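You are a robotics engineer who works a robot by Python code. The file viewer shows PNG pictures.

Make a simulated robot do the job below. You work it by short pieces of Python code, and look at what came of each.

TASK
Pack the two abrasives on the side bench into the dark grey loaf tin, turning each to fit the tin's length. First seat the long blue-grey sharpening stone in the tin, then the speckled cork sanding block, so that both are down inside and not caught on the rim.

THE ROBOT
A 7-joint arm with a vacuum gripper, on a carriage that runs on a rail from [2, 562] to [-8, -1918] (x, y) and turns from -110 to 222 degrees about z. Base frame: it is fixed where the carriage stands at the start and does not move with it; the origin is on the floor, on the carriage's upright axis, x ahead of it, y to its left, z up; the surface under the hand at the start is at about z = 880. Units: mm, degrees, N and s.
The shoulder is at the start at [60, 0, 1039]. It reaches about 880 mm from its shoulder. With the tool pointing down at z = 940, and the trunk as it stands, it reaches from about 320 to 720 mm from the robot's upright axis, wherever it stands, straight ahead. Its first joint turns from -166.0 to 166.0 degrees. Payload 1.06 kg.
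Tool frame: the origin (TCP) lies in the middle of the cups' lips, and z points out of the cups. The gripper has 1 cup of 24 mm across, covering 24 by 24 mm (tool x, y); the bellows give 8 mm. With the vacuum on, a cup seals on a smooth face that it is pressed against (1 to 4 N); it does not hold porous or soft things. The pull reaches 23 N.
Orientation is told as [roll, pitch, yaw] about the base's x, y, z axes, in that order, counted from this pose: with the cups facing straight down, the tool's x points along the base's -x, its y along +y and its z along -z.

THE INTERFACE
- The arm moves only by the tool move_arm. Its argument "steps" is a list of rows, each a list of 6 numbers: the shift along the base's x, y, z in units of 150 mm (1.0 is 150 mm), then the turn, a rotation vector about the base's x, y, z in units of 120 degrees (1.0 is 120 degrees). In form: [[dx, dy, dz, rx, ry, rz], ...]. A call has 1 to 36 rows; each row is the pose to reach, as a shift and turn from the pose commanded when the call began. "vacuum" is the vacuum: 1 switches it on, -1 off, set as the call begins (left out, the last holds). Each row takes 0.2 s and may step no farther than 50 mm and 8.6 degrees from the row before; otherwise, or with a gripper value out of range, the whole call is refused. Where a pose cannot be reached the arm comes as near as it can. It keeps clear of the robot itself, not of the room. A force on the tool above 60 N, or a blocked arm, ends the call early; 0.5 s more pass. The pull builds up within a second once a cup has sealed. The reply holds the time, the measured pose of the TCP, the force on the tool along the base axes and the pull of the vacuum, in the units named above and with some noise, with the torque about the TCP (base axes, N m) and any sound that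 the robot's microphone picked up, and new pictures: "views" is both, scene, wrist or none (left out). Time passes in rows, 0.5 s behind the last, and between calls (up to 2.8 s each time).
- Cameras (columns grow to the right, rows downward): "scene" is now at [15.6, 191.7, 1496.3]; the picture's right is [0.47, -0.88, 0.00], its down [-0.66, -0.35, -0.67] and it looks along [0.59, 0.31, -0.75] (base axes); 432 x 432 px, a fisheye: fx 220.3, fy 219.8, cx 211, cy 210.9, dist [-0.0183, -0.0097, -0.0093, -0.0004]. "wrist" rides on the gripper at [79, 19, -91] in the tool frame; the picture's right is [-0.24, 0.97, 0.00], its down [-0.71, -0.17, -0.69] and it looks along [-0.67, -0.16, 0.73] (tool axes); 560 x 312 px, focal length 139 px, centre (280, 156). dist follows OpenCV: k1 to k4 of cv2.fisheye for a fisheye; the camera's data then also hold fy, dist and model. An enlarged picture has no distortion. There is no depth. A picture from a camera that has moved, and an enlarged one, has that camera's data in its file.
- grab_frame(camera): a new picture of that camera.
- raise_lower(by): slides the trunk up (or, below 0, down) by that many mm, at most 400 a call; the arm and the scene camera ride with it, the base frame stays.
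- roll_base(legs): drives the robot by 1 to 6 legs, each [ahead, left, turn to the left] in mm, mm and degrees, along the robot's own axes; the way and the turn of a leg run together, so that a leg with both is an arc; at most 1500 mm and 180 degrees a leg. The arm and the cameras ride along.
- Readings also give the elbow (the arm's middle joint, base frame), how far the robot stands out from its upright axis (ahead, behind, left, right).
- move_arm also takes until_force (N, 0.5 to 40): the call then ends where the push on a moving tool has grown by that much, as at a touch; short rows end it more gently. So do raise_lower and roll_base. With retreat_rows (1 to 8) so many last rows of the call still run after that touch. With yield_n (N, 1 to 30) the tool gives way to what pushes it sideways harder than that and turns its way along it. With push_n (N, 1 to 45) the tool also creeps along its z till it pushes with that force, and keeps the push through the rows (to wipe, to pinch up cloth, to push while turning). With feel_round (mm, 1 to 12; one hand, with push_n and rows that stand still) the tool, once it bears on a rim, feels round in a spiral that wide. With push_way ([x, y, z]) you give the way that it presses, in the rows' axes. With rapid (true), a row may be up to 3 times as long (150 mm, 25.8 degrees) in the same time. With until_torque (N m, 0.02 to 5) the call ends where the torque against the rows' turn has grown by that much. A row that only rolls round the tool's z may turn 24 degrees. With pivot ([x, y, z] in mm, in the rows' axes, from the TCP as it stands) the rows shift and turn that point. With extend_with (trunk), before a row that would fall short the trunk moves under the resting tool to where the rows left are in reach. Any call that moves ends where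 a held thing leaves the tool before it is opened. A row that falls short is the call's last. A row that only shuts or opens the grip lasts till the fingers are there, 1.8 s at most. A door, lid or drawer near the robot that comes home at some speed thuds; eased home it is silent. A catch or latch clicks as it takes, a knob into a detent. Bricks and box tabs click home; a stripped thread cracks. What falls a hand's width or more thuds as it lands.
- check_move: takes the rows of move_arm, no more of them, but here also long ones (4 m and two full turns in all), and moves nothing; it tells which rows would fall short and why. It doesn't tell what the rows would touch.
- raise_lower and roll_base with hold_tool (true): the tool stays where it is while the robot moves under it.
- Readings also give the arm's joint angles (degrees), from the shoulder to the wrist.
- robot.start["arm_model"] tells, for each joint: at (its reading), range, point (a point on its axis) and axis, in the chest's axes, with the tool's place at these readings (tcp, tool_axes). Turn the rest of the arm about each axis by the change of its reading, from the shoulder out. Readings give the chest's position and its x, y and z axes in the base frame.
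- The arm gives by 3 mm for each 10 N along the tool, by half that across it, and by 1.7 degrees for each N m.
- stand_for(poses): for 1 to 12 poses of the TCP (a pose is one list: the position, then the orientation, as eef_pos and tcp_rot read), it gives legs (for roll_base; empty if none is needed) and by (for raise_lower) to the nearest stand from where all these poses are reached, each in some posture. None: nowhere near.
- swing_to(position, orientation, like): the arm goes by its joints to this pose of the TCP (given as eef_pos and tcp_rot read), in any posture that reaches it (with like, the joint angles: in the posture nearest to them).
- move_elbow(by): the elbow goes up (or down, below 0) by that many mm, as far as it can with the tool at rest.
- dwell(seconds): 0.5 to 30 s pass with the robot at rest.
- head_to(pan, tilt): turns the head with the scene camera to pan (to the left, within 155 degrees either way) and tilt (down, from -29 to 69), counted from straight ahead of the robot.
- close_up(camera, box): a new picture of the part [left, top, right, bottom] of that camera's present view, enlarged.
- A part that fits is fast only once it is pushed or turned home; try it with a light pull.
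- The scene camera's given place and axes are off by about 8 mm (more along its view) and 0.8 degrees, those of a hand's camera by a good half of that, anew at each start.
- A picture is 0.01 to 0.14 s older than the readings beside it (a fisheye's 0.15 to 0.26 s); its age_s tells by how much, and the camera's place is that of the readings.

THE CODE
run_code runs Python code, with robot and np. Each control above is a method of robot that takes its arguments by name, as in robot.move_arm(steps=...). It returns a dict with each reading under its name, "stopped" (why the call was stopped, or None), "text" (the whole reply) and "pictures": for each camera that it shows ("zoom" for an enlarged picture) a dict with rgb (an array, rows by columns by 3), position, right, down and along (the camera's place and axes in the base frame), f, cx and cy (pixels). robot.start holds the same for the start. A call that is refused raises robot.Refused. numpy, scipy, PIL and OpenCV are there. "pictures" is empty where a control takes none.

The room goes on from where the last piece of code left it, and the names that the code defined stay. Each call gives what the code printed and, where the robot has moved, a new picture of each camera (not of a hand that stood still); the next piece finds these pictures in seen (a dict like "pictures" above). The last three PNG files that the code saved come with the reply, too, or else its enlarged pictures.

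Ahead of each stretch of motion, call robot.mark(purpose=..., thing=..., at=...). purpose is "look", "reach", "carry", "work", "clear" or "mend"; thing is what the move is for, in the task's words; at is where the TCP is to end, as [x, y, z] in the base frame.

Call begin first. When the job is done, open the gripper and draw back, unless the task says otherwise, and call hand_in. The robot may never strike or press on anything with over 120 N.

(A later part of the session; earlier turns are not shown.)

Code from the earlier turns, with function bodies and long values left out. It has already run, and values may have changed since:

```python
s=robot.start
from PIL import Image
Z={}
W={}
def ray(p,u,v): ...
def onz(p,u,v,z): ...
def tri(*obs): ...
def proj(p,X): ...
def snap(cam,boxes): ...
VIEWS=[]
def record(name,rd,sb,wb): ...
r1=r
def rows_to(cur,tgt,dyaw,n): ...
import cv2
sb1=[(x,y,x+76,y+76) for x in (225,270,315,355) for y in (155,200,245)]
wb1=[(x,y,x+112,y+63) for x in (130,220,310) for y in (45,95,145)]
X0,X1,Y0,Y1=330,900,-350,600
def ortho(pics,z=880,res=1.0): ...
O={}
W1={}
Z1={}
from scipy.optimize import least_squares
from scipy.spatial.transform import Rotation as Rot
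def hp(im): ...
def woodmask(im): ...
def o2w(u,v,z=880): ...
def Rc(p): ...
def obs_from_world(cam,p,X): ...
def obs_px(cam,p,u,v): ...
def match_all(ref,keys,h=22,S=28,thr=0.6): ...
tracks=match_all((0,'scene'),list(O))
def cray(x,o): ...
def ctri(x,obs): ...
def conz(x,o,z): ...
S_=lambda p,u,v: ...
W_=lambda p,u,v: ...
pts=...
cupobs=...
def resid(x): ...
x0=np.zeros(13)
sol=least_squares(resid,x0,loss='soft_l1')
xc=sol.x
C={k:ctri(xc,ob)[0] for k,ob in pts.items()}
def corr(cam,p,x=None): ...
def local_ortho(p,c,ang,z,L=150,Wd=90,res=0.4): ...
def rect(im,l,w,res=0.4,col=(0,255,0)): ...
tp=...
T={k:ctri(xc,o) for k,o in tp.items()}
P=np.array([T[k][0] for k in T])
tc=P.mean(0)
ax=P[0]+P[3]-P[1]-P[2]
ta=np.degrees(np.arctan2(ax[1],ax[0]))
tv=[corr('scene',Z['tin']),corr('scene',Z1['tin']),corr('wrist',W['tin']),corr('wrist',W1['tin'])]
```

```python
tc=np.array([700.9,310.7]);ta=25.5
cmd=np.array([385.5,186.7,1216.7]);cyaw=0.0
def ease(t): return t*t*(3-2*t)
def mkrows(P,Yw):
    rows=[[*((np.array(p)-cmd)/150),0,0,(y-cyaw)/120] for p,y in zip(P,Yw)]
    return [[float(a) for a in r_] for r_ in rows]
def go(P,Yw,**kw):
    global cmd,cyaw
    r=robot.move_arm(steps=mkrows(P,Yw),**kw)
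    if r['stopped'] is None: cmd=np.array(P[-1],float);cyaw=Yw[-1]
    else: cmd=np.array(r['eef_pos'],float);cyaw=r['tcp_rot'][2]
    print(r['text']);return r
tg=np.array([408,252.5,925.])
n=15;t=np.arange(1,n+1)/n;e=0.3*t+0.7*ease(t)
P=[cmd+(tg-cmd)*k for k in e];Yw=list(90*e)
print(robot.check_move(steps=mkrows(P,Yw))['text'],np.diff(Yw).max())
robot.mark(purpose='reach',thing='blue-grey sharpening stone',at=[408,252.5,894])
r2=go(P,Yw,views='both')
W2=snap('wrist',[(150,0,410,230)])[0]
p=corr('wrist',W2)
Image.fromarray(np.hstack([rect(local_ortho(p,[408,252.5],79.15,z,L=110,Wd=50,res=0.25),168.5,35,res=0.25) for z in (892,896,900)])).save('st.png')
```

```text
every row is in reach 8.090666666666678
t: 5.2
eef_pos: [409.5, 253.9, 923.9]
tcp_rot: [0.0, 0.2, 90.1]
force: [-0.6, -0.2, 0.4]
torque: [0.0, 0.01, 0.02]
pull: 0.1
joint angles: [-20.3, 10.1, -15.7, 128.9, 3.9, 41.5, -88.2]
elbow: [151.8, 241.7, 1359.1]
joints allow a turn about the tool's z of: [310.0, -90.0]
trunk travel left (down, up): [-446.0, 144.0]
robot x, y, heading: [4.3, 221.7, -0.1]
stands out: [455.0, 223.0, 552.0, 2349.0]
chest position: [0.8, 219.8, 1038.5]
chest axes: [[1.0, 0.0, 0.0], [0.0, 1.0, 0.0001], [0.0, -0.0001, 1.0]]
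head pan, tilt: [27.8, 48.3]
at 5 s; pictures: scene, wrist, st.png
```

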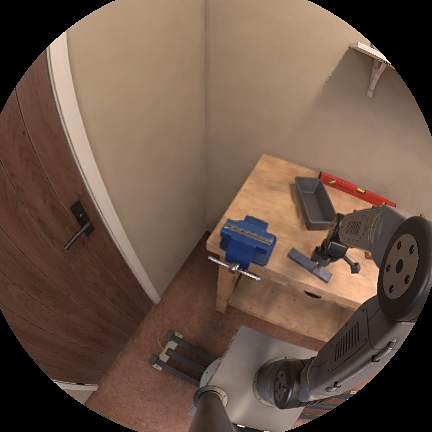

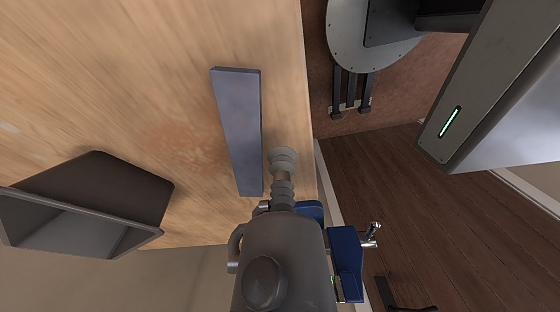

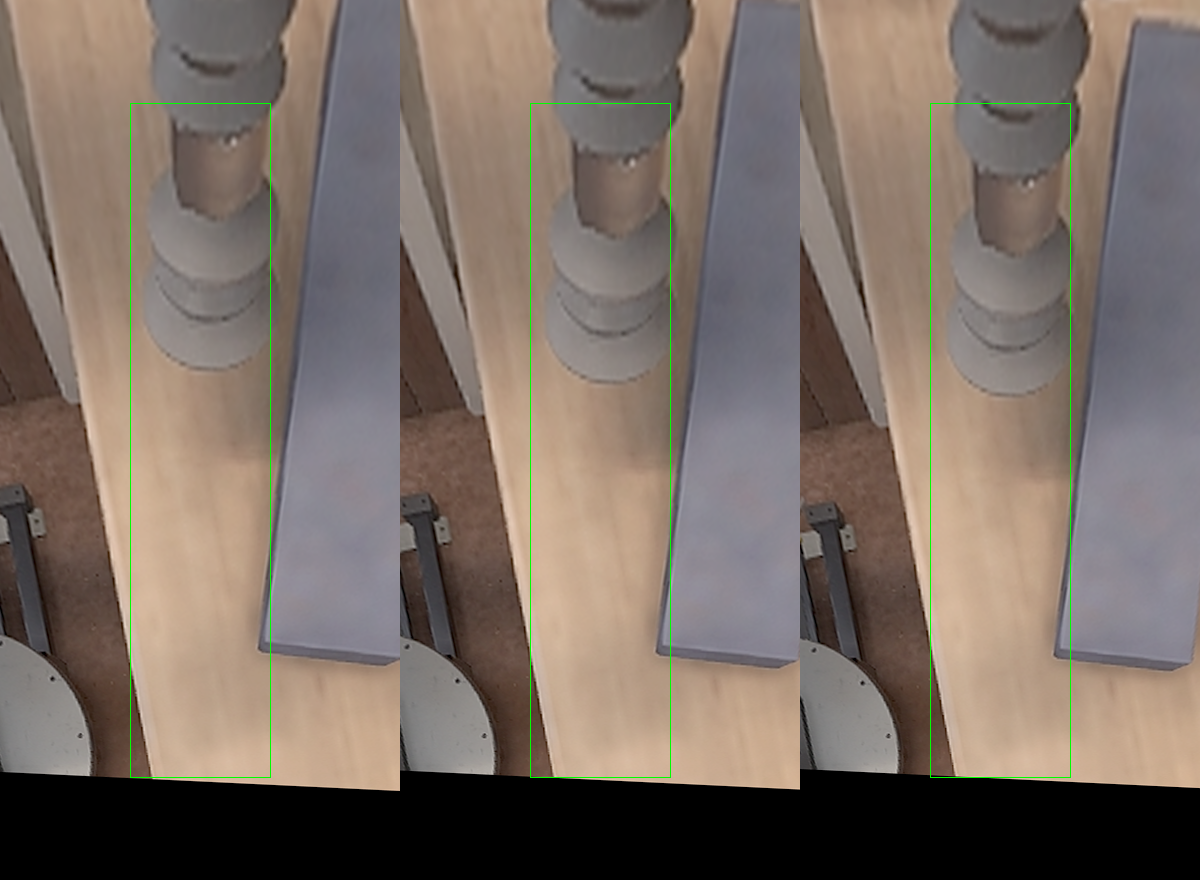

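```python
Z2={};W2={}
for n,b in dict(tin=[280,168,352,240],stone=[275,230,347,302],cork=[340,215,412,287]).items():
    Z2[n]=snap('scene',[b])[0]
W2['near']=snap('wrist',[(190,45,290,101)])[0];W2['far']=snap('wrist',[(205,160,305,216)])[0];W2['all']=snap('wrist',[(150,50,350,210)])[0];W2['tin']=snap('wrist',[(0,140,200,270)])[0]
Image.fromarray(np.hstack([Z2[n]['rgb'] for n in Z2])).save('z2.png')
Image.fromarray(np.vstack([W2[n]['rgb'] for n in ('near','far','all')])).save('w2.png')
Image.fromarray(np.hstack([rect(local_ortho(p,tc,ta,951.5),232,124) for p in (corr('scene',Z2['tin']),corr('wrist',W2['tin']))])).save('rim.png')
```

```text
at 5 s; pictures: z2.png, w2.png, rim.png
```

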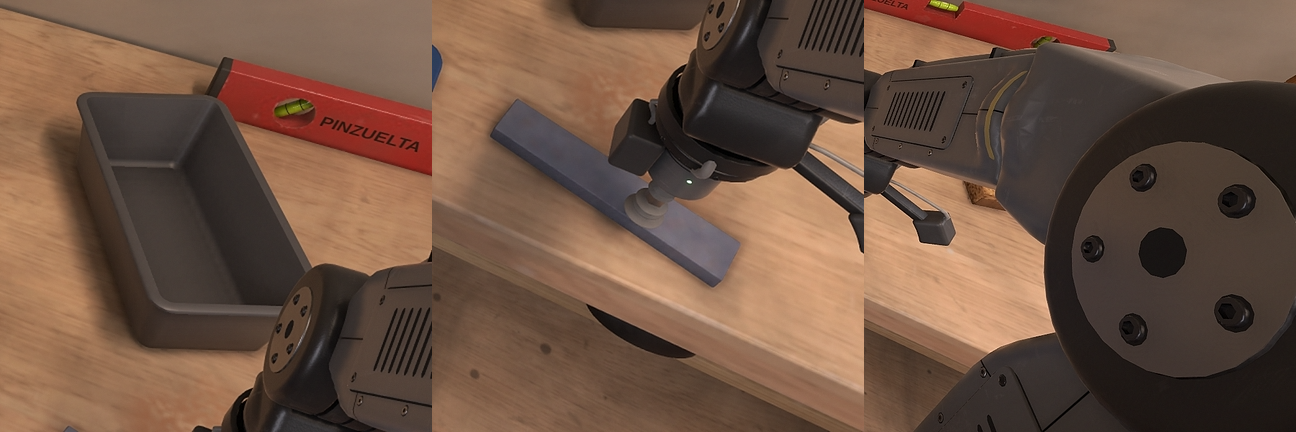

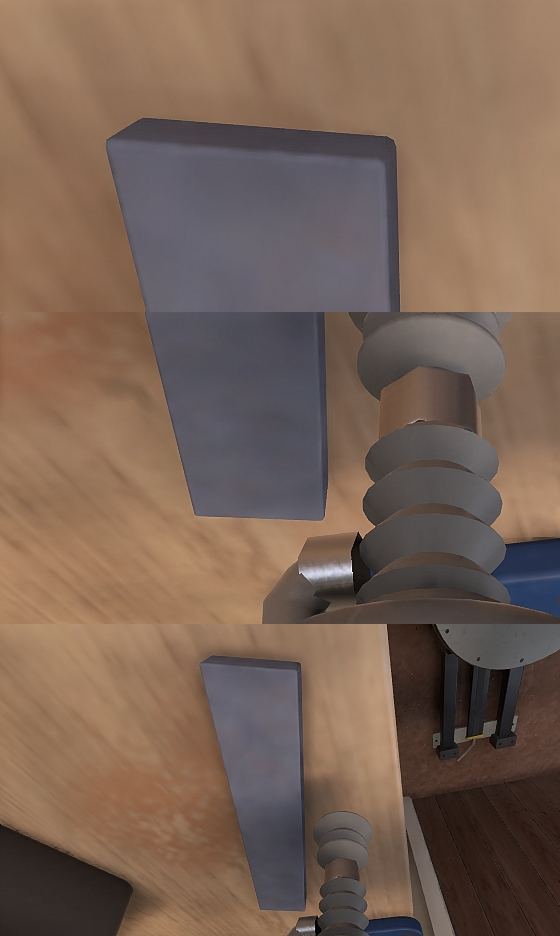

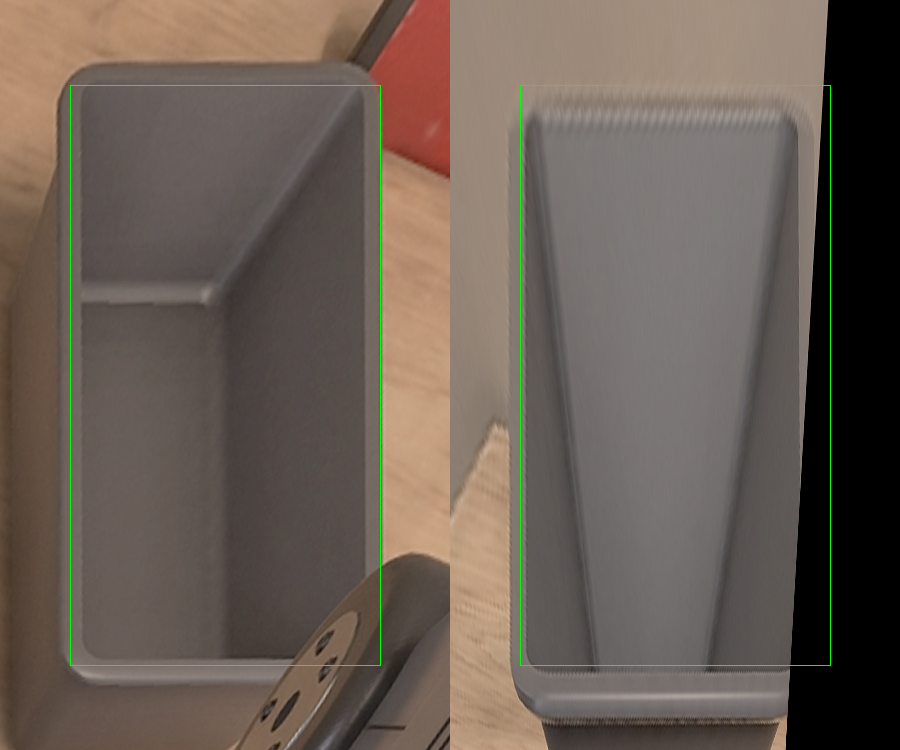

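```python
wb2=[(x,y,x+140,y+78) for x in (0,100,200) for y in (0,60,120,180)]
record('over',r2,[(225,155,301,231),(270,155,346,231),(225,200,301,276),(270,200,346,276)],wb2)
O[2,'wrist']=ortho(VIEWS[2]['wrist']);O[2,'scene']=ortho(VIEWS[2]['scene'])
tracks=match_all((0,'scene'),list(O));print(len(tracks),sum(len(t[1]) for t in tracks), sum(1 for t in tracks for o in t[1] if o[1][2]<1100))
pts.update({
'n1':[S_(Z2['stone'],517-432,99),W_(W2['far'],195,517-312)],
'n2':[S_(Z2['stone'],492-432,131),W_(W2['far'],321,520-312)],
'n3':[S_(Z2['stone'],722-432,283),W_(W2['near'],387,159)],
'n4':[S_(Z2['stone'],740-432,244),W_(W2['near'],106,140)]})
pts.update({k:v for k,v in tp.items() if k!='t2'})
sol=least_squares(resid,xc,loss='soft_l1');xc=sol.x
print(xc,np.sqrt(np.mean(sol.fun**2)),np.median(abs(sol.fun)),sol.fun[-9:])
print(np.sqrt(np.diag(np.linalg.inv(sol.jac.T@sol.jac))))
C={k:ctri(xc,ob)[0] for k,ob in pts.items()}
for k,ob in pts.items(): print(k,C[k],np.linalg.norm(ctri(xc,ob)[1],axis=1))
for n in 'scn':
    P=np.array([C[n+str(i)] for i in (1,2,3,4)]);ax=(P[0]+P[1]-P[2]-P[3])/2
    print(n,P.mean(0),np.linalg.norm(ax),np.linalg.norm((P[0]+P[3]-P[1]-P[2])/2),np.degrees(np.arctan2(ax[1],ax[0])))
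sc=P.mean(0);sa=np.degrees(np.arctan2(ax[1],ax[0]))
Image.fromarray(np.hstack([rect(local_ortho(p,sc,sa,sc[2],L=110,Wd=50,res=0.25),168.5,35,res=0.25) for p in (corr('scene',Z2['stone']),corr('wrist',W2['all']))])).save('st.png')
tv=[corr('scene',Z['tin']),corr('wrist',W1['tin']),corr('scene',Z2['tin']),corr('wrist',W2['tin'])]
zr=np.mean([C[k][2] for k in('t1','t3','t4')])
Image.fromarray(np.hstack([rect(local_ortho(p,tc,ta,zr),232,124) for p in tv])).save('rim.png')
for v in VIEWS: print(np.array([p['position'] for p in v['wrist']]).mean(0),np.array([p['position'] for p in v['wrist']]).std(0),np.array([p['position'] for p in v['scene']]).mean(0))
```

```text
322 1248 53
[ -0.6   -0.25   7.3    0.4    0.38  -0.11  -1.99  -4.37   5.01  -0.18
  -0.43  -0.07 885.4 ] 0.8799022645384538 0.11846211342261388 [ 0.44  0.59  0.28 -1.27 -0.8  -1.02 -1.46 -0.95 -1.15]
[0.54 0.78 0.71 0.05 0.04 0.03 0.35 0.47 0.61 0.05 0.03 0.02 0.78]
s1 [438.32 332.1  899.08] [1.06 0.87 0.43 0.81]
s2 [404.05 338.94 896.84] [1.14 1.4  0.49 1.47]
s3 [371.96 173.25 899.35] [0.62 0.16 0.59 0.44]
s4 [406.62 166.89 898.88] [0.59 0.53 0.77 0.58]
c1 [619.23  54.95 915.75] [0.42 0.49 0.5  0.84]
c2 [563.35  41.1  909.27] [2.36 1.66 2.35 1.61]
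c3 [585.96 -61.53 914.21] [1.13 0.6  1.31 0.62]
c4 [643.67 -48.34 916.48] [1.08 1.4  1.47]
n1 [488.22 341.66 897.44] [6.77 6.77]
n2 [455.3  352.45 894.98] [8.8 8.8]
n3 [407.18 192.34 896.02] [7.03 7.03]
n4 [438.03 183.63 901.87] [5.8 5.8]
t1 [776.2  416.17 956.25] [0.43 0.13 0.21 0.21]
t3 [619.3  206.39 952.79] [1.52 0.72 1.24 0.23]
t4 [832.19 306.96 953.74] [0.98 1.7  0.64 1.03]
s [405.24 252.8  898.54] 168.5000939288017 35.10092735031107 79.08802557264193
c [603.05  -3.45 913.93] 105.64907700873972 58.54777075562545 102.86863542417434
n [447.18 267.52 897.58] 166.51020019542386 33.603995116899846 72.8285325219638
[ 306.3  -13.  1308.5] [0. 0. 0.] [  15.6  191.7 1496.3]
[ 307.2  205.6 1307.9] [0. 0. 0.] [  16.5  411.7 1496.3]
[ 389.9  176.1 1016. ] [0. 0. 0.] [  16.5  412.4 1496.3]
at 5 s; pictures: st.png, rim.png
```

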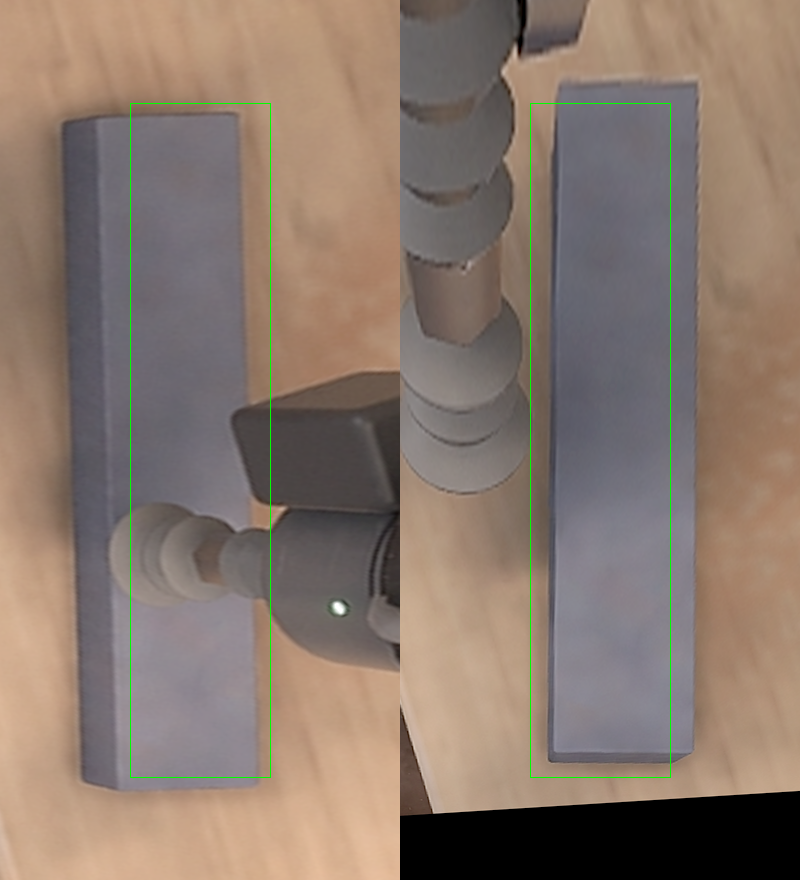

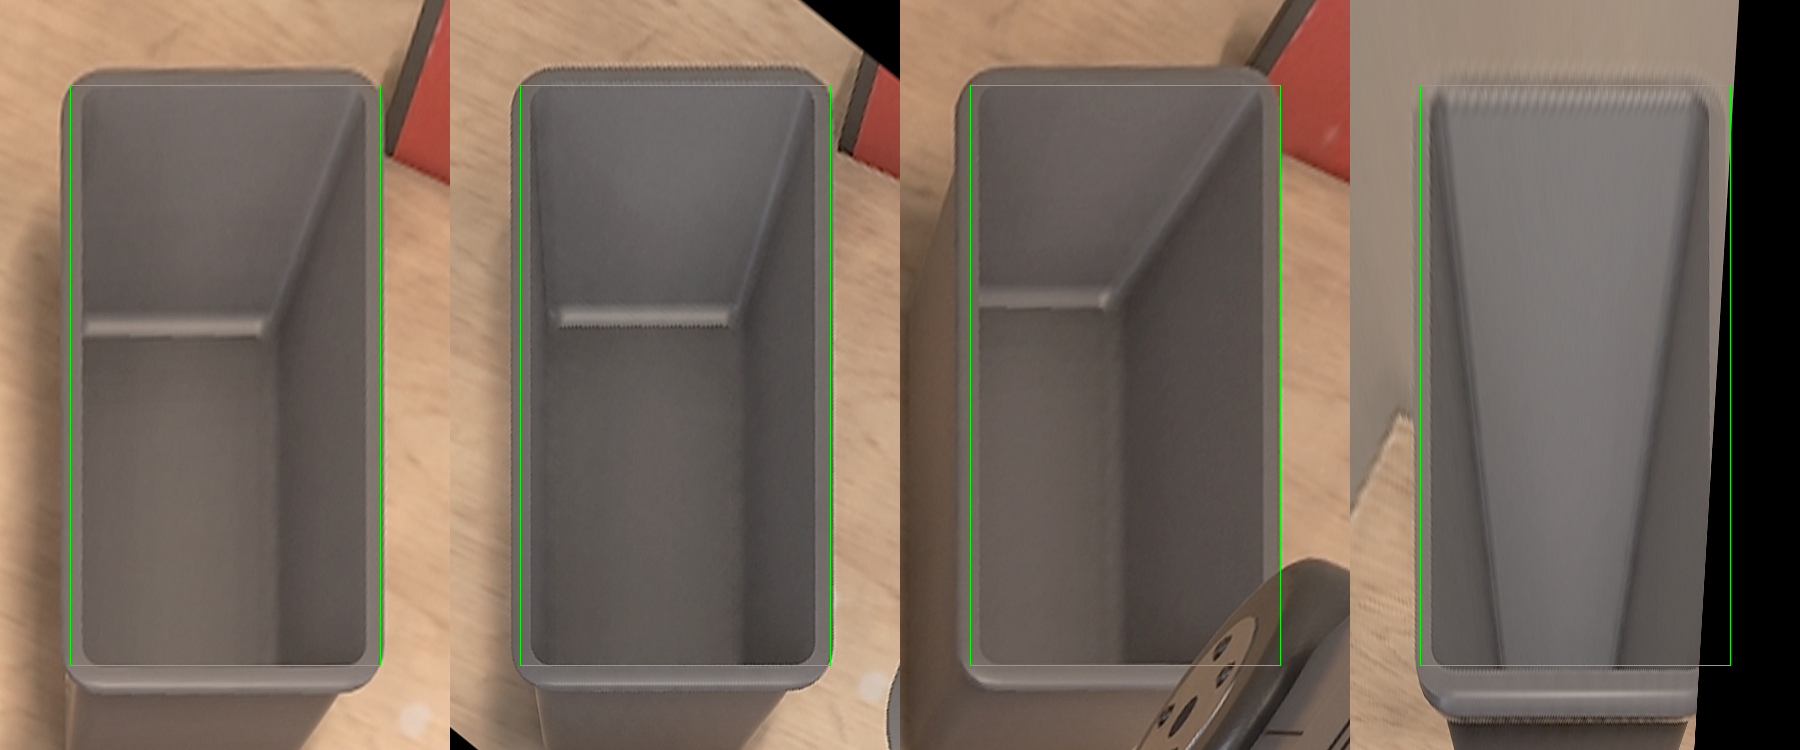

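```python
a=robot.grab_frame(camera='scene');b=robot.grab_frame(camera='wrist');print(a['text'],b['text'])
Z3=snap('scene',[[275,230,347,302]])[0];W3=snap('wrist',[(150,50,350,210)])[0]
print(Z3['age_s'],W3['age_s'],Z2['stone']['age_s'],W2['all']['age_s'],W3['position'])
Image.fromarray(np.hstack([rect(local_ortho(p,sc,sa,sc[2],L=110,Wd=50,res=0.25),168.5,35,res=0.25) for p in (corr('scene',Z3),corr('wrist',W3))])).save('st.png')
```

```text
taken taken
0.191 0.03 0.191 0.03 [ 389.9  176.1 1016. ]
at 5 s; pictures: st.png
```

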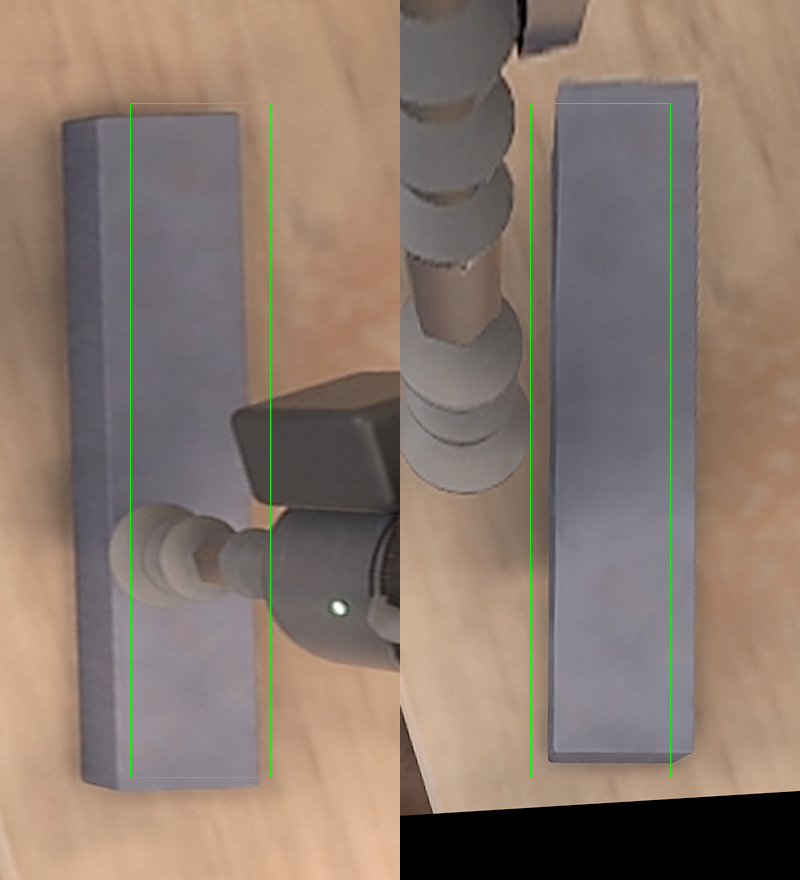

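```python
for k in ('n1','n2','n3','n4'): pts.pop(k)
sol=least_squares(resid,xc,loss='soft_l1');xc=sol.x;print(xc)
robot.mark(purpose='look',thing='blue-grey sharpening stone',at=[409,253,924])
r=robot.dwell(seconds=0.5);print(r['text']);r3=r
Z3=snap('scene',[[275,225,347,297]])[0];W3=snap('wrist',[(130,50,330,220)])[0]
Image.fromarray(np.hstack([rect(local_ortho(p,sc,sa,898,L=140,Wd=80,res=0.25),168.5,35,res=0.25) for p in (corr('scene',Z3),corr('wrist',W3))])).save('st.png')
```

```text
[ -0.3    0.05   7.09   0.41   0.38  -0.11  -2.32  -4.4    5.07  -0.18
  -0.42  -0.07 885.42]
t: 5.7
eef_pos: [409.5, 254.0, 924.1]
tcp_rot: [0.0, 0.2, 90.1]
force: [-0.5, -1.1, 0.1]
mean force: [-0.01, -0.15, -0.17]
torque: [0.0, -0.01, 0.03]
pull: 0.0
joint angles: [-20.3, 10.1, -15.7, 128.9, 3.9, 41.5, -88.2]
elbow: [149.0, 246.1, 1358.0]
trunk travel left (down, up): [-446.0, 144.0]
robot x, y, heading: [4.3, 221.7, -0.1]
stands out: [455.0, 223.0, 552.0, 2349.0]
chest position: [0.8, 219.9, 1038.5]
chest axes: [[1.0, 0.0, 0.0], [0.0, 1.0, 0.0], [0.0, 0.0, 1.0]]
head pan, tilt: [27.8, 48.3]
at 6 s; pictures: scene, wrist, st.png
```

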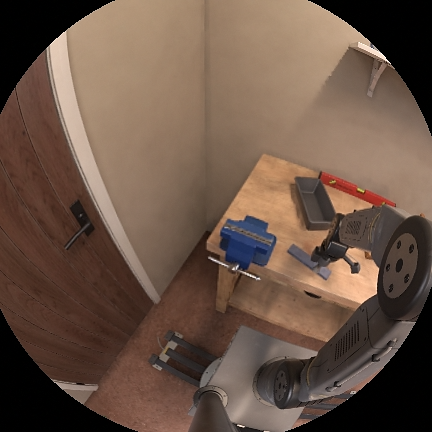

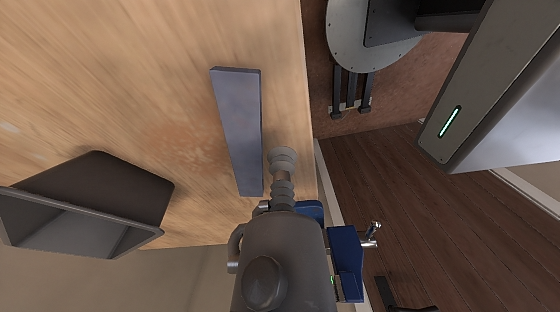

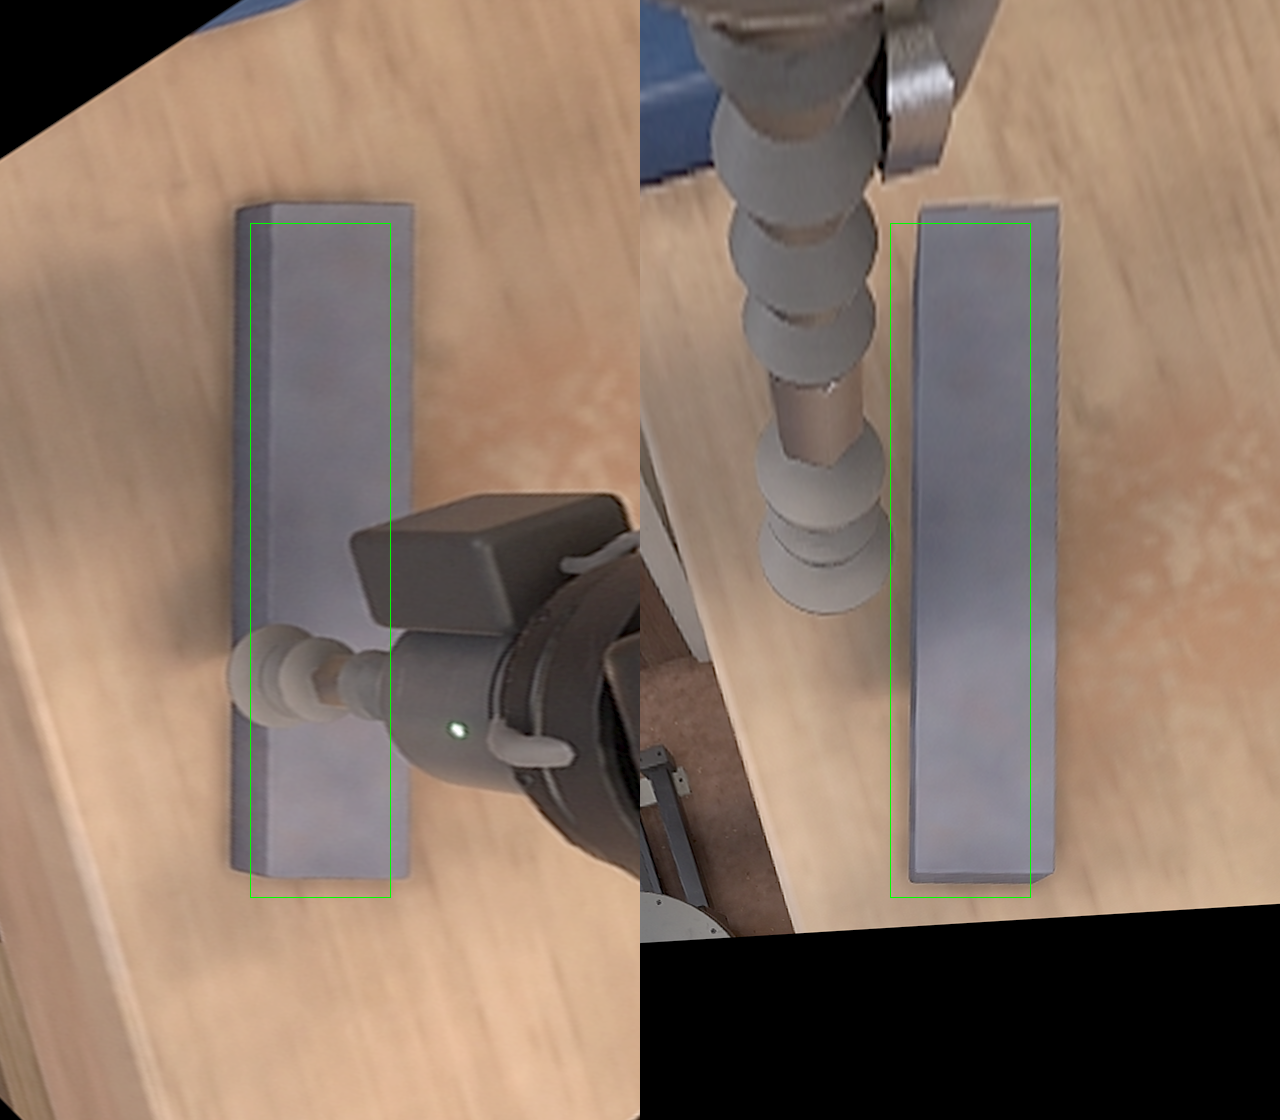

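```python
cmd=np.array([409.5,254,924.]);cyaw=90.0
sc=np.array([454.8,270.4]);sa=72.4
robot.mark(purpose='reach',thing='blue-grey sharpening stone',at=[454.8,270.4,895])
e=ease(np.arange(1,5)/4)
P=[np.r_[cmd[:2]+(sc-cmd[:2])*k,z] for k,z in zip(e,(923,920,915,908))]
r=go(P,list(90-4*e))
r=go([np.r_[sc,z] for z in np.arange(905,886,-3)],[86]*7,vacuum=1,until_force=3.5,views='wrist');r4=r
W4=snap('wrist',[(180,50,380,230)])[0]
Image.fromarray(rect(local_ortho(corr('wrist',W4),sc,sa,898,L=110,Wd=60,res=0.25),168.5,35,res=0.25)).save('st.png')
```

```text
t: 6.9
eef_pos: [452.6, 269.2, 908.2]
tcp_rot: [-0.2, -0.1, 86.1]
force: [-0.8, -0.9, 0.2]
torque: [0.01, -0.01, 0.03]
pull: 0.0
joint angles: [-20.0, 18.4, -14.5, 120.6, 6.9, 41.6, -85.0]
elbow: [193.8, 259.5, 1343.3]
joints allow a turn about the tool's z of: [300.0, -140.0]
trunk travel left (down, up): [-446.0, 144.0]
robot x, y, heading: [4.3, 221.7, -0.1]
stands out: [498.0, 223.0, 552.0, 2349.0]
chest position: [0.7, 219.9, 1038.5]
chest axes: [[1.0, 0.0, 0.0001], [0.0, 1.0, 0.0], [-0.0001, 0.0, 1.0]]
head pan, tilt: [27.8, 48.3]
t: 8.5
eef_pos: [452.8, 269.1, 895.7]
tcp_rot: [-0.2, -0.1, 86.1]
force: [-0.6, 0.6, 0.5]
torque: [0.0, 0.02, 0.01]
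pull: 22.8
joint angles: [-19.6, 20.0, -14.0, 121.1, 7.5, 39.6, -85.5]
elbow: [202.1, 262.9, 1338.7]
joints allow a turn about the tool's z of: [300.0, -140.0]
trunk travel left (down, up): [-446.0, 144.0]
robot x, y, heading: [4.3, 221.7, -0.1]
stands out: [498.0, 223.0, 552.0, 2349.0]
chest position: [0.9, 219.9, 1038.5]
chest axes: [[1.0, 0.0, -0.0001], [0.0, 1.0, 0.0], [0.0001, 0.0, 1.0]]
head pan, tilt: [27.8, 48.3]
stopped in row 6: the force on the tool changed by as much as was asked; the commanded pose now lies on the row's line, as far along as the tool got
at 9 s; pictures: scene, wrist, st.png
```

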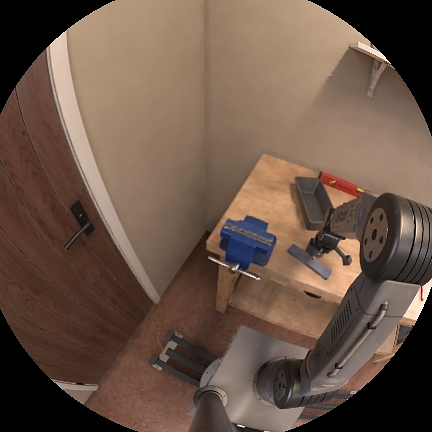

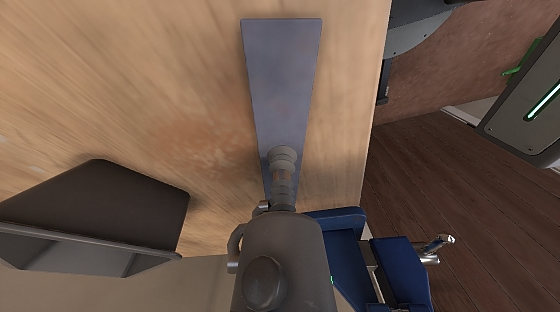

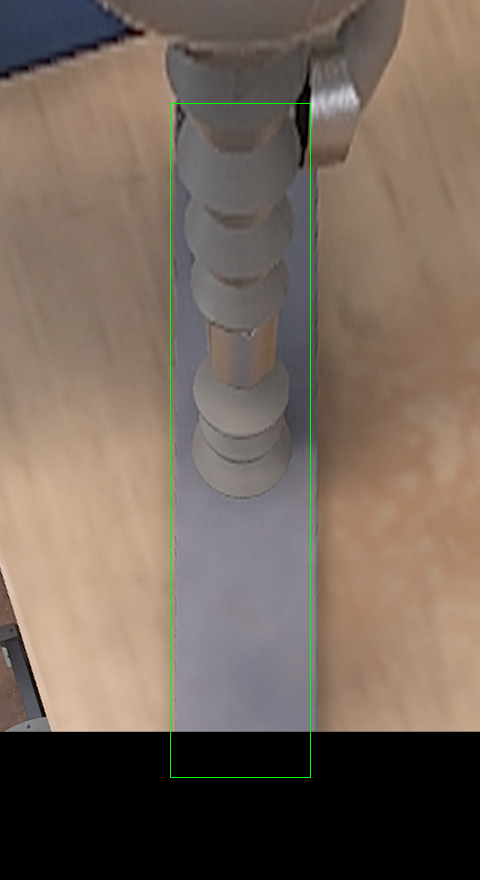

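```python
tc=np.array([698.3,310.9])
def arc(a,b,ztop,n,t0=0.15,t1=0.92,tu=0.42,td=0.72):
    t=np.arange(1,n+1)/n
    h=ease(np.clip((t-t0)/(t1-t0),0,1))
    z=a[2]+(ztop-a[2])*ease(np.clip(t/tu,0,1))+(b[2]-ztop)*ease(np.clip((t-td)/(1-td),0,1))
    return [np.r_[a[:2]+(b[:2]-a[:2])*k,zz] for k,zz in zip(h,z)],h
tg=np.array([695.8,312.2,982.])
P,h=arc(cmd,tg,1005,15);Yw=list(cyaw-46.9*h)
print(np.array(P).round(0),robot.check_move(steps=mkrows(P,Yw))['text'])
robot.mark(purpose='carry',thing='blue-grey sharpening stone',at=[695.8,312.2,898])
r5=go(P,Yw,views='both')
Z5=snap('scene',[[280,155,360,235]])[0];W5=snap('wrist',[(170,0,390,240)])[0]
Image.fromarray(Z5['rgb']).resize((864,864),Image.LANCZOS).save('z5.png')
Image.fromarray(np.hstack([rect(local_ortho(p,tc,ta,954.3),232,124) for p in (corr('scene',Z5),corr('wrist',W5))]+[rect(local_ortho(p,tc,ta,r5['eef_pos'][2]+1),168.5,35) for p in (corr('scene',Z5),corr('wrist',W5))])).save('rim.png')
```

```text
[[ 453.  269.  903.]
 [ 453.  269.  922.]
 [ 456.  270.  946.]
 [ 468.  272.  972.]
 [ 488.  275.  993.]
 [ 513.  280. 1004.]
 [ 542.  285. 1005.]
 [ 574.  291. 1005.]
 [ 605.  296. 1005.]
 [ 634.  301. 1005.]
 [ 660.  306. 1005.]
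 [ 680.  309. 1000.]
 [ 692.  312.  993.]
 [ 696.  312.  985.]
 [ 696.  312.  982.]] every row is in reach
t: 11.9
eef_pos: [697.0, 313.2, 983.3]
tcp_rot: [0.1, -0.2, 39.3]
force: [0.1, 0.4, -1.8]
torque: [0.0, 0.0, -0.01]
pull: 23.1
joint angles: [-14.8, 56.3, -17.5, 43.0, 14.8, 82.3, -36.5]
elbow: [350.7, 284.6, 1193.1]
joints allow a turn about the tool's z of: [220.0, -140.0]
trunk travel left (down, up): [-446.0, 144.0]
robot x, y, heading: [4.3, 221.7, -0.1]
stands out: [742.0, 223.0, 552.0, 2349.0]
chest position: [1.0, 220.0, 1038.5]
chest axes: [[1.0, 0.0, -0.0001], [0.0, 1.0, -0.0001], [0.0001, 0.0001, 1.0]]
head pan, tilt: [27.8, 48.3]
at 12 s; pictures: scene, wrist, z5.png, rim.png
```

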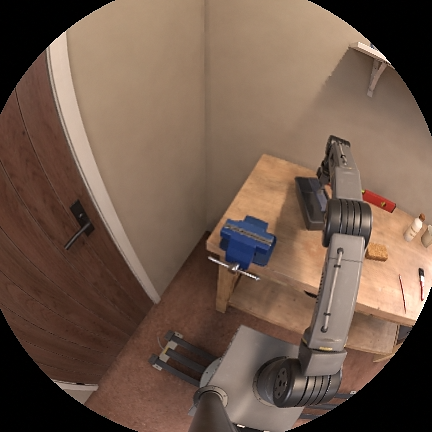

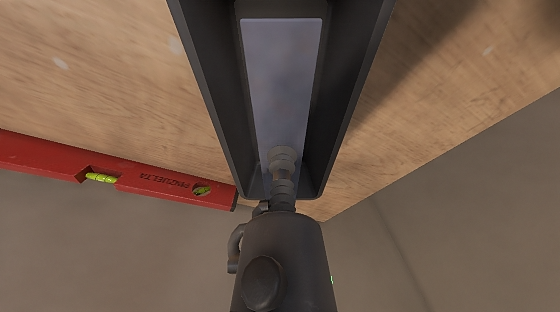

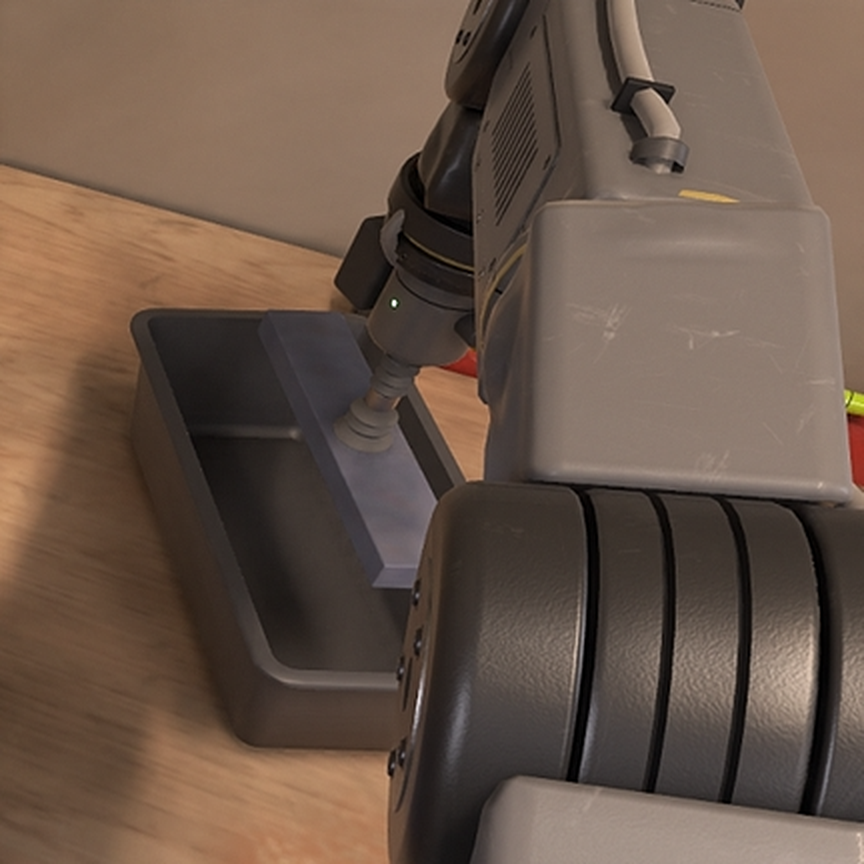

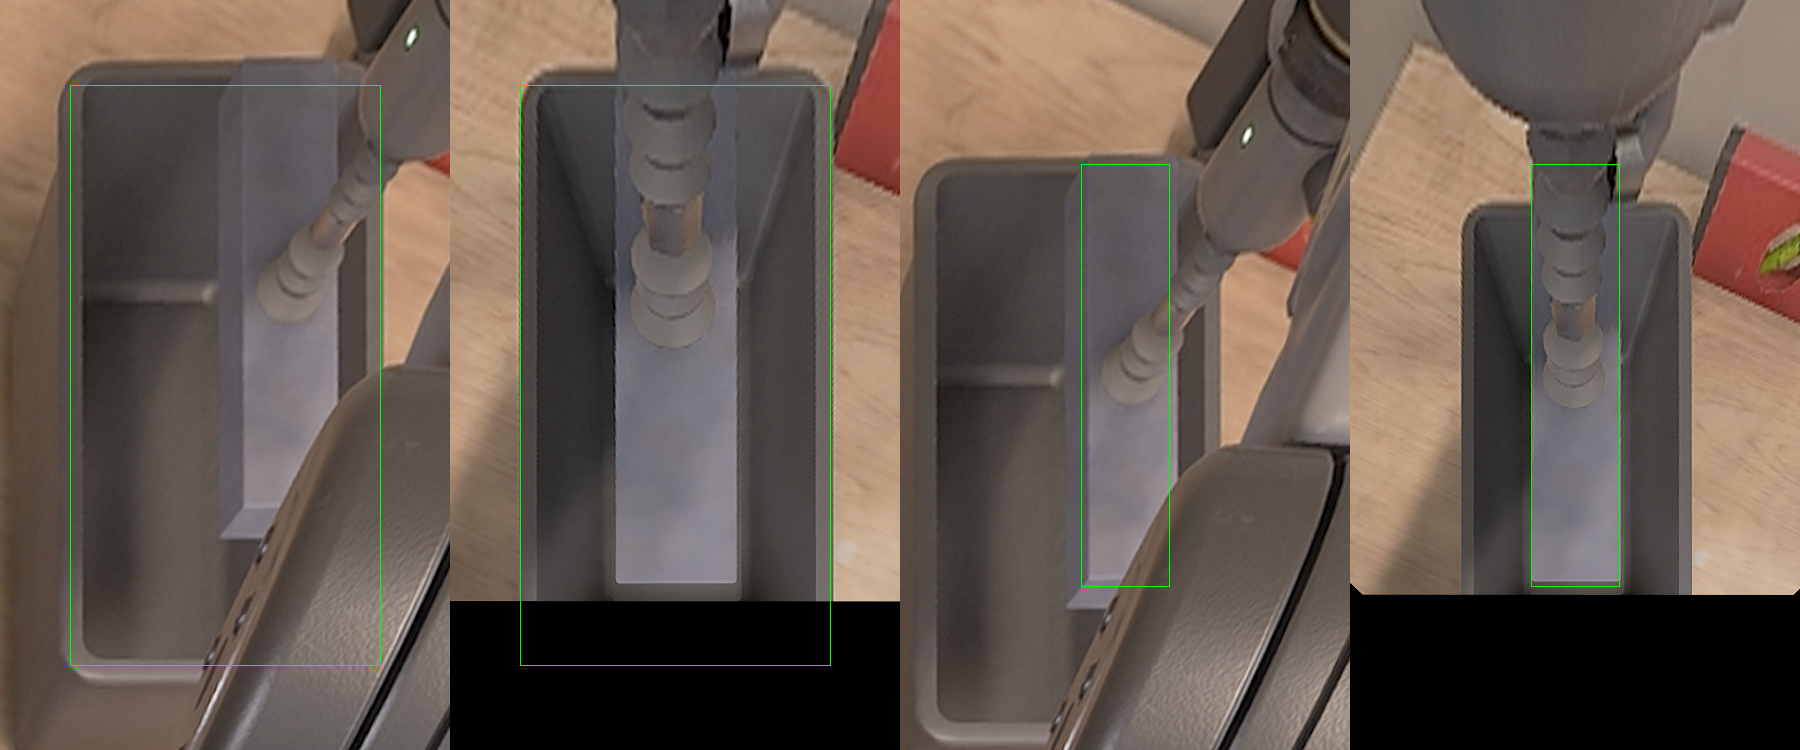

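```python
xy=np.array([694.6,311.3])
e=ease(np.arange(1,7)/6)
P=[cmd+(np.r_[xy,909]-cmd)*k for k in e]
r=go(P,[cyaw]*6)
r6=go([np.r_[xy,z] for z in np.arange(906,887,-3)],[cyaw]*7,until_force=4,views='both')
Z6=snap('scene',[[280,160,352,232]])[0]
Image.fromarray(Z6['rgb']).resize((864,864),Image.LANCZOS).save('z6.png')
```

```text
t: 13.3
eef_pos: [695.7, 310.9, 909.7]
tcp_rot: [0.1, -0.1, 39.3]
force: [0.0, -0.4, -1.6]
torque: [-0.01, 0.0, -0.02]
pull: 22.8
joint angles: [-16.5, 58.7, -19.3, 51.4, 17.5, 72.3, -38.6]
elbow: [353.3, 292.9, 1180.9]
joints allow a turn about the tool's z of: [220.0, -150.0]
trunk travel left (down, up): [-446.0, 144.0]
robot x, y, heading: [4.3, 221.7, -0.1]
stands out: [739.0, 223.0, 552.0, 2349.0]
chest position: [1.0, 219.9, 1038.6]
chest axes: [[1.0, 0.0, -0.0002], [0.0, 1.0, 0.0], [0.0002, 0.0, 1.0]]
head pan, tilt: [27.8, 48.3]
t: 15.0
eef_pos: [695.3, 311.2, 898.2]
tcp_rot: [0.1, -0.1, 39.3]
force: [-0.1, 0.5, -1.4]
torque: [-0.02, -0.01, -0.03]
pull: 22.6
joint angles: [-16.4, 59.5, -19.0, 51.8, 17.5, 71.1, -38.6]
elbow: [356.4, 292.8, 1176.3]
joints allow a turn about the tool's z of: [220.0, -150.0]
trunk travel left (down, up): [-446.0, 144.0]
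robot x, y, heading: [4.3, 221.7, -0.1]
stands out: [739.0, 223.0, 552.0, 2349.0]
chest position: [1.0, 219.9, 1038.6]
chest axes: [[1.0, 0.0, -0.0002], [0.0, 1.0, 0.0], [0.0002, 0.0, 1.0]]
head pan, tilt: [27.8, 48.3]
stopped in row 6: the force on the tool changed by as much as was asked; the commanded pose now lies on the row's line, as far along as the tool got
at 15 s; pictures: scene, wrist, z6.png
```

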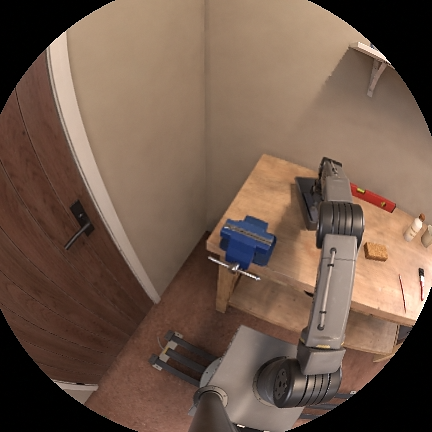

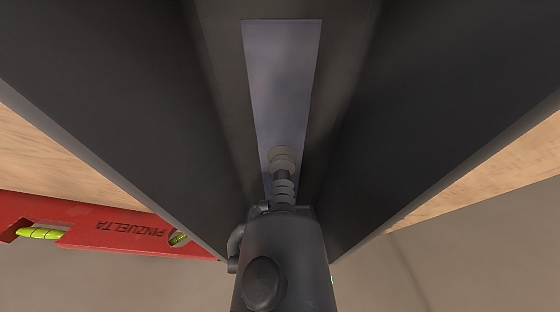

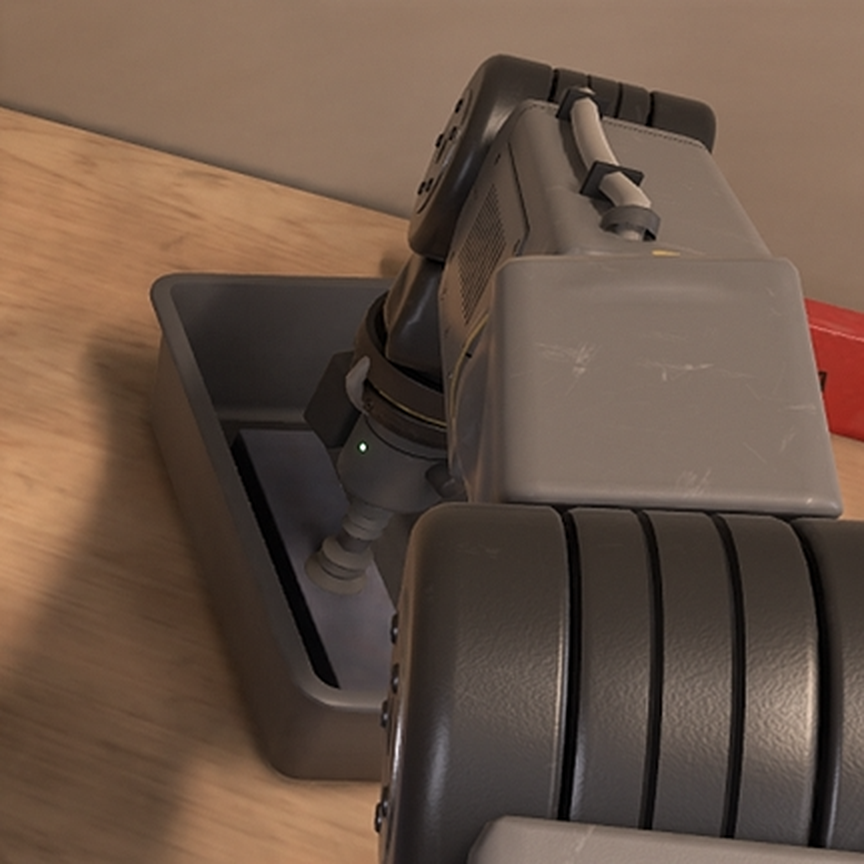

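```python
Zc=snap('scene',[[340,215,412,287]])[0]
cc=np.array([603.3,-3.5]);ca=102.9
im0=rect(local_ortho(corr('scene',Zc),cc,ca,915.5,L=90,Wd=70,res=0.25),106,59,res=0.25)
robot.mark(purpose='clear',thing='blue-grey sharpening stone',at=[695,311,975])
a=cmd.copy()
P=[a,a]+[a+[0,0,dz] for dz in (6,28,56,77)]
r=go(P,[cyaw]*6,vacuum=-1)
assert r['pull']<1 and r['stopped'] is None
W7=snap('wrist',[(190,0,370,220)])[0]
robot.mark(purpose='reach',thing='cork sanding block',at=[603.3,-3.5,913])
P,h=arc(cmd,np.r_[cc,938],990,12,t0=0,t1=0.97,tu=0.25,td=0.5)
r7=go(P,[cyaw]*12,views='both')
Z7=snap('scene',[[280,168,352,240]])[0];W8=snap('wrist',[(190,70,370,220)])[0]
Image.fromarray(Z7['rgb']).resize((864,864),Image.LANCZOS).save('z7.png')
Image.fromarray(np.hstack([rect(local_ortho(p,tc,ta,954.3),232,124) for p in (corr('scene',Z7),corr('wrist',W7))]+[rect(local_ortho(p,tc,ta,900),168.5,35) for p in (corr('scene',Z7),corr('wrist',W7))])).save('rim.png')
Image.fromarray(np.hstack([im0,rect(local_ortho(corr('wrist',W8),cc,ca,915.5,L=90,Wd=70,res=0.25),106,59,res=0.25)])).save('ck.png')
```

```text
t: 17.1
eef_pos: [694.5, 311.9, 976.9]
tcp_rot: [0.1, -0.2, 39.3]
force: [-0.4, 0.4, 0.3]
torque: [-0.01, 0.03, 0.0]
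pull: 0.0
joint angles: [-15.7, 55.8, -19.0, 45.6, 16.0, 80.6, -37.3]
elbow: [350.4, 288.0, 1197.6]
joints allow a turn about the tool's z of: [220.0, -140.0]
trunk travel left (down, up): [-446.0, 144.0]
robot x, y, heading: [4.3, 221.7, -0.1]
stands out: [739.0, 223.0, 552.0, 2349.0]
chest position: [0.8, 219.9, 1038.6]
chest axes: [[1.0, 0.0, 0.0], [0.0, 1.0, 0.0], [0.0, 0.0, 1.0]]
head pan, tilt: [27.8, 48.3]
t: 19.9
eef_pos: [602.0, -2.3, 939.7]
tcp_rot: [0.1, -0.2, 39.3]
force: [0.1, -0.2, 0.7]
torque: [0.01, -0.03, 0.01]
pull: 0.1
joint angles: [10.1, 45.6, -20.9, 71.3, 16.4, 66.1, -71.2]
elbow: [312.7, 160.3, 1245.4]
joints allow a turn about the tool's z of: [260.0, -130.0]
trunk travel left (down, up): [-446.0, 144.0]
robot x, y, heading: [4.3, 221.7, -0.1]
stands out: [655.0, 223.0, 552.0, 2349.0]
chest position: [-0.3, 220.0, 1038.8]
chest axes: [[1.0, 0.0, 0.0001], [0.0, 1.0, 0.0], [-0.0001, 0.0, 1.0]]
head pan, tilt: [27.8, 48.3]
at 20 s; pictures: scene, wrist, z7.png, rim.png, ck.png
```

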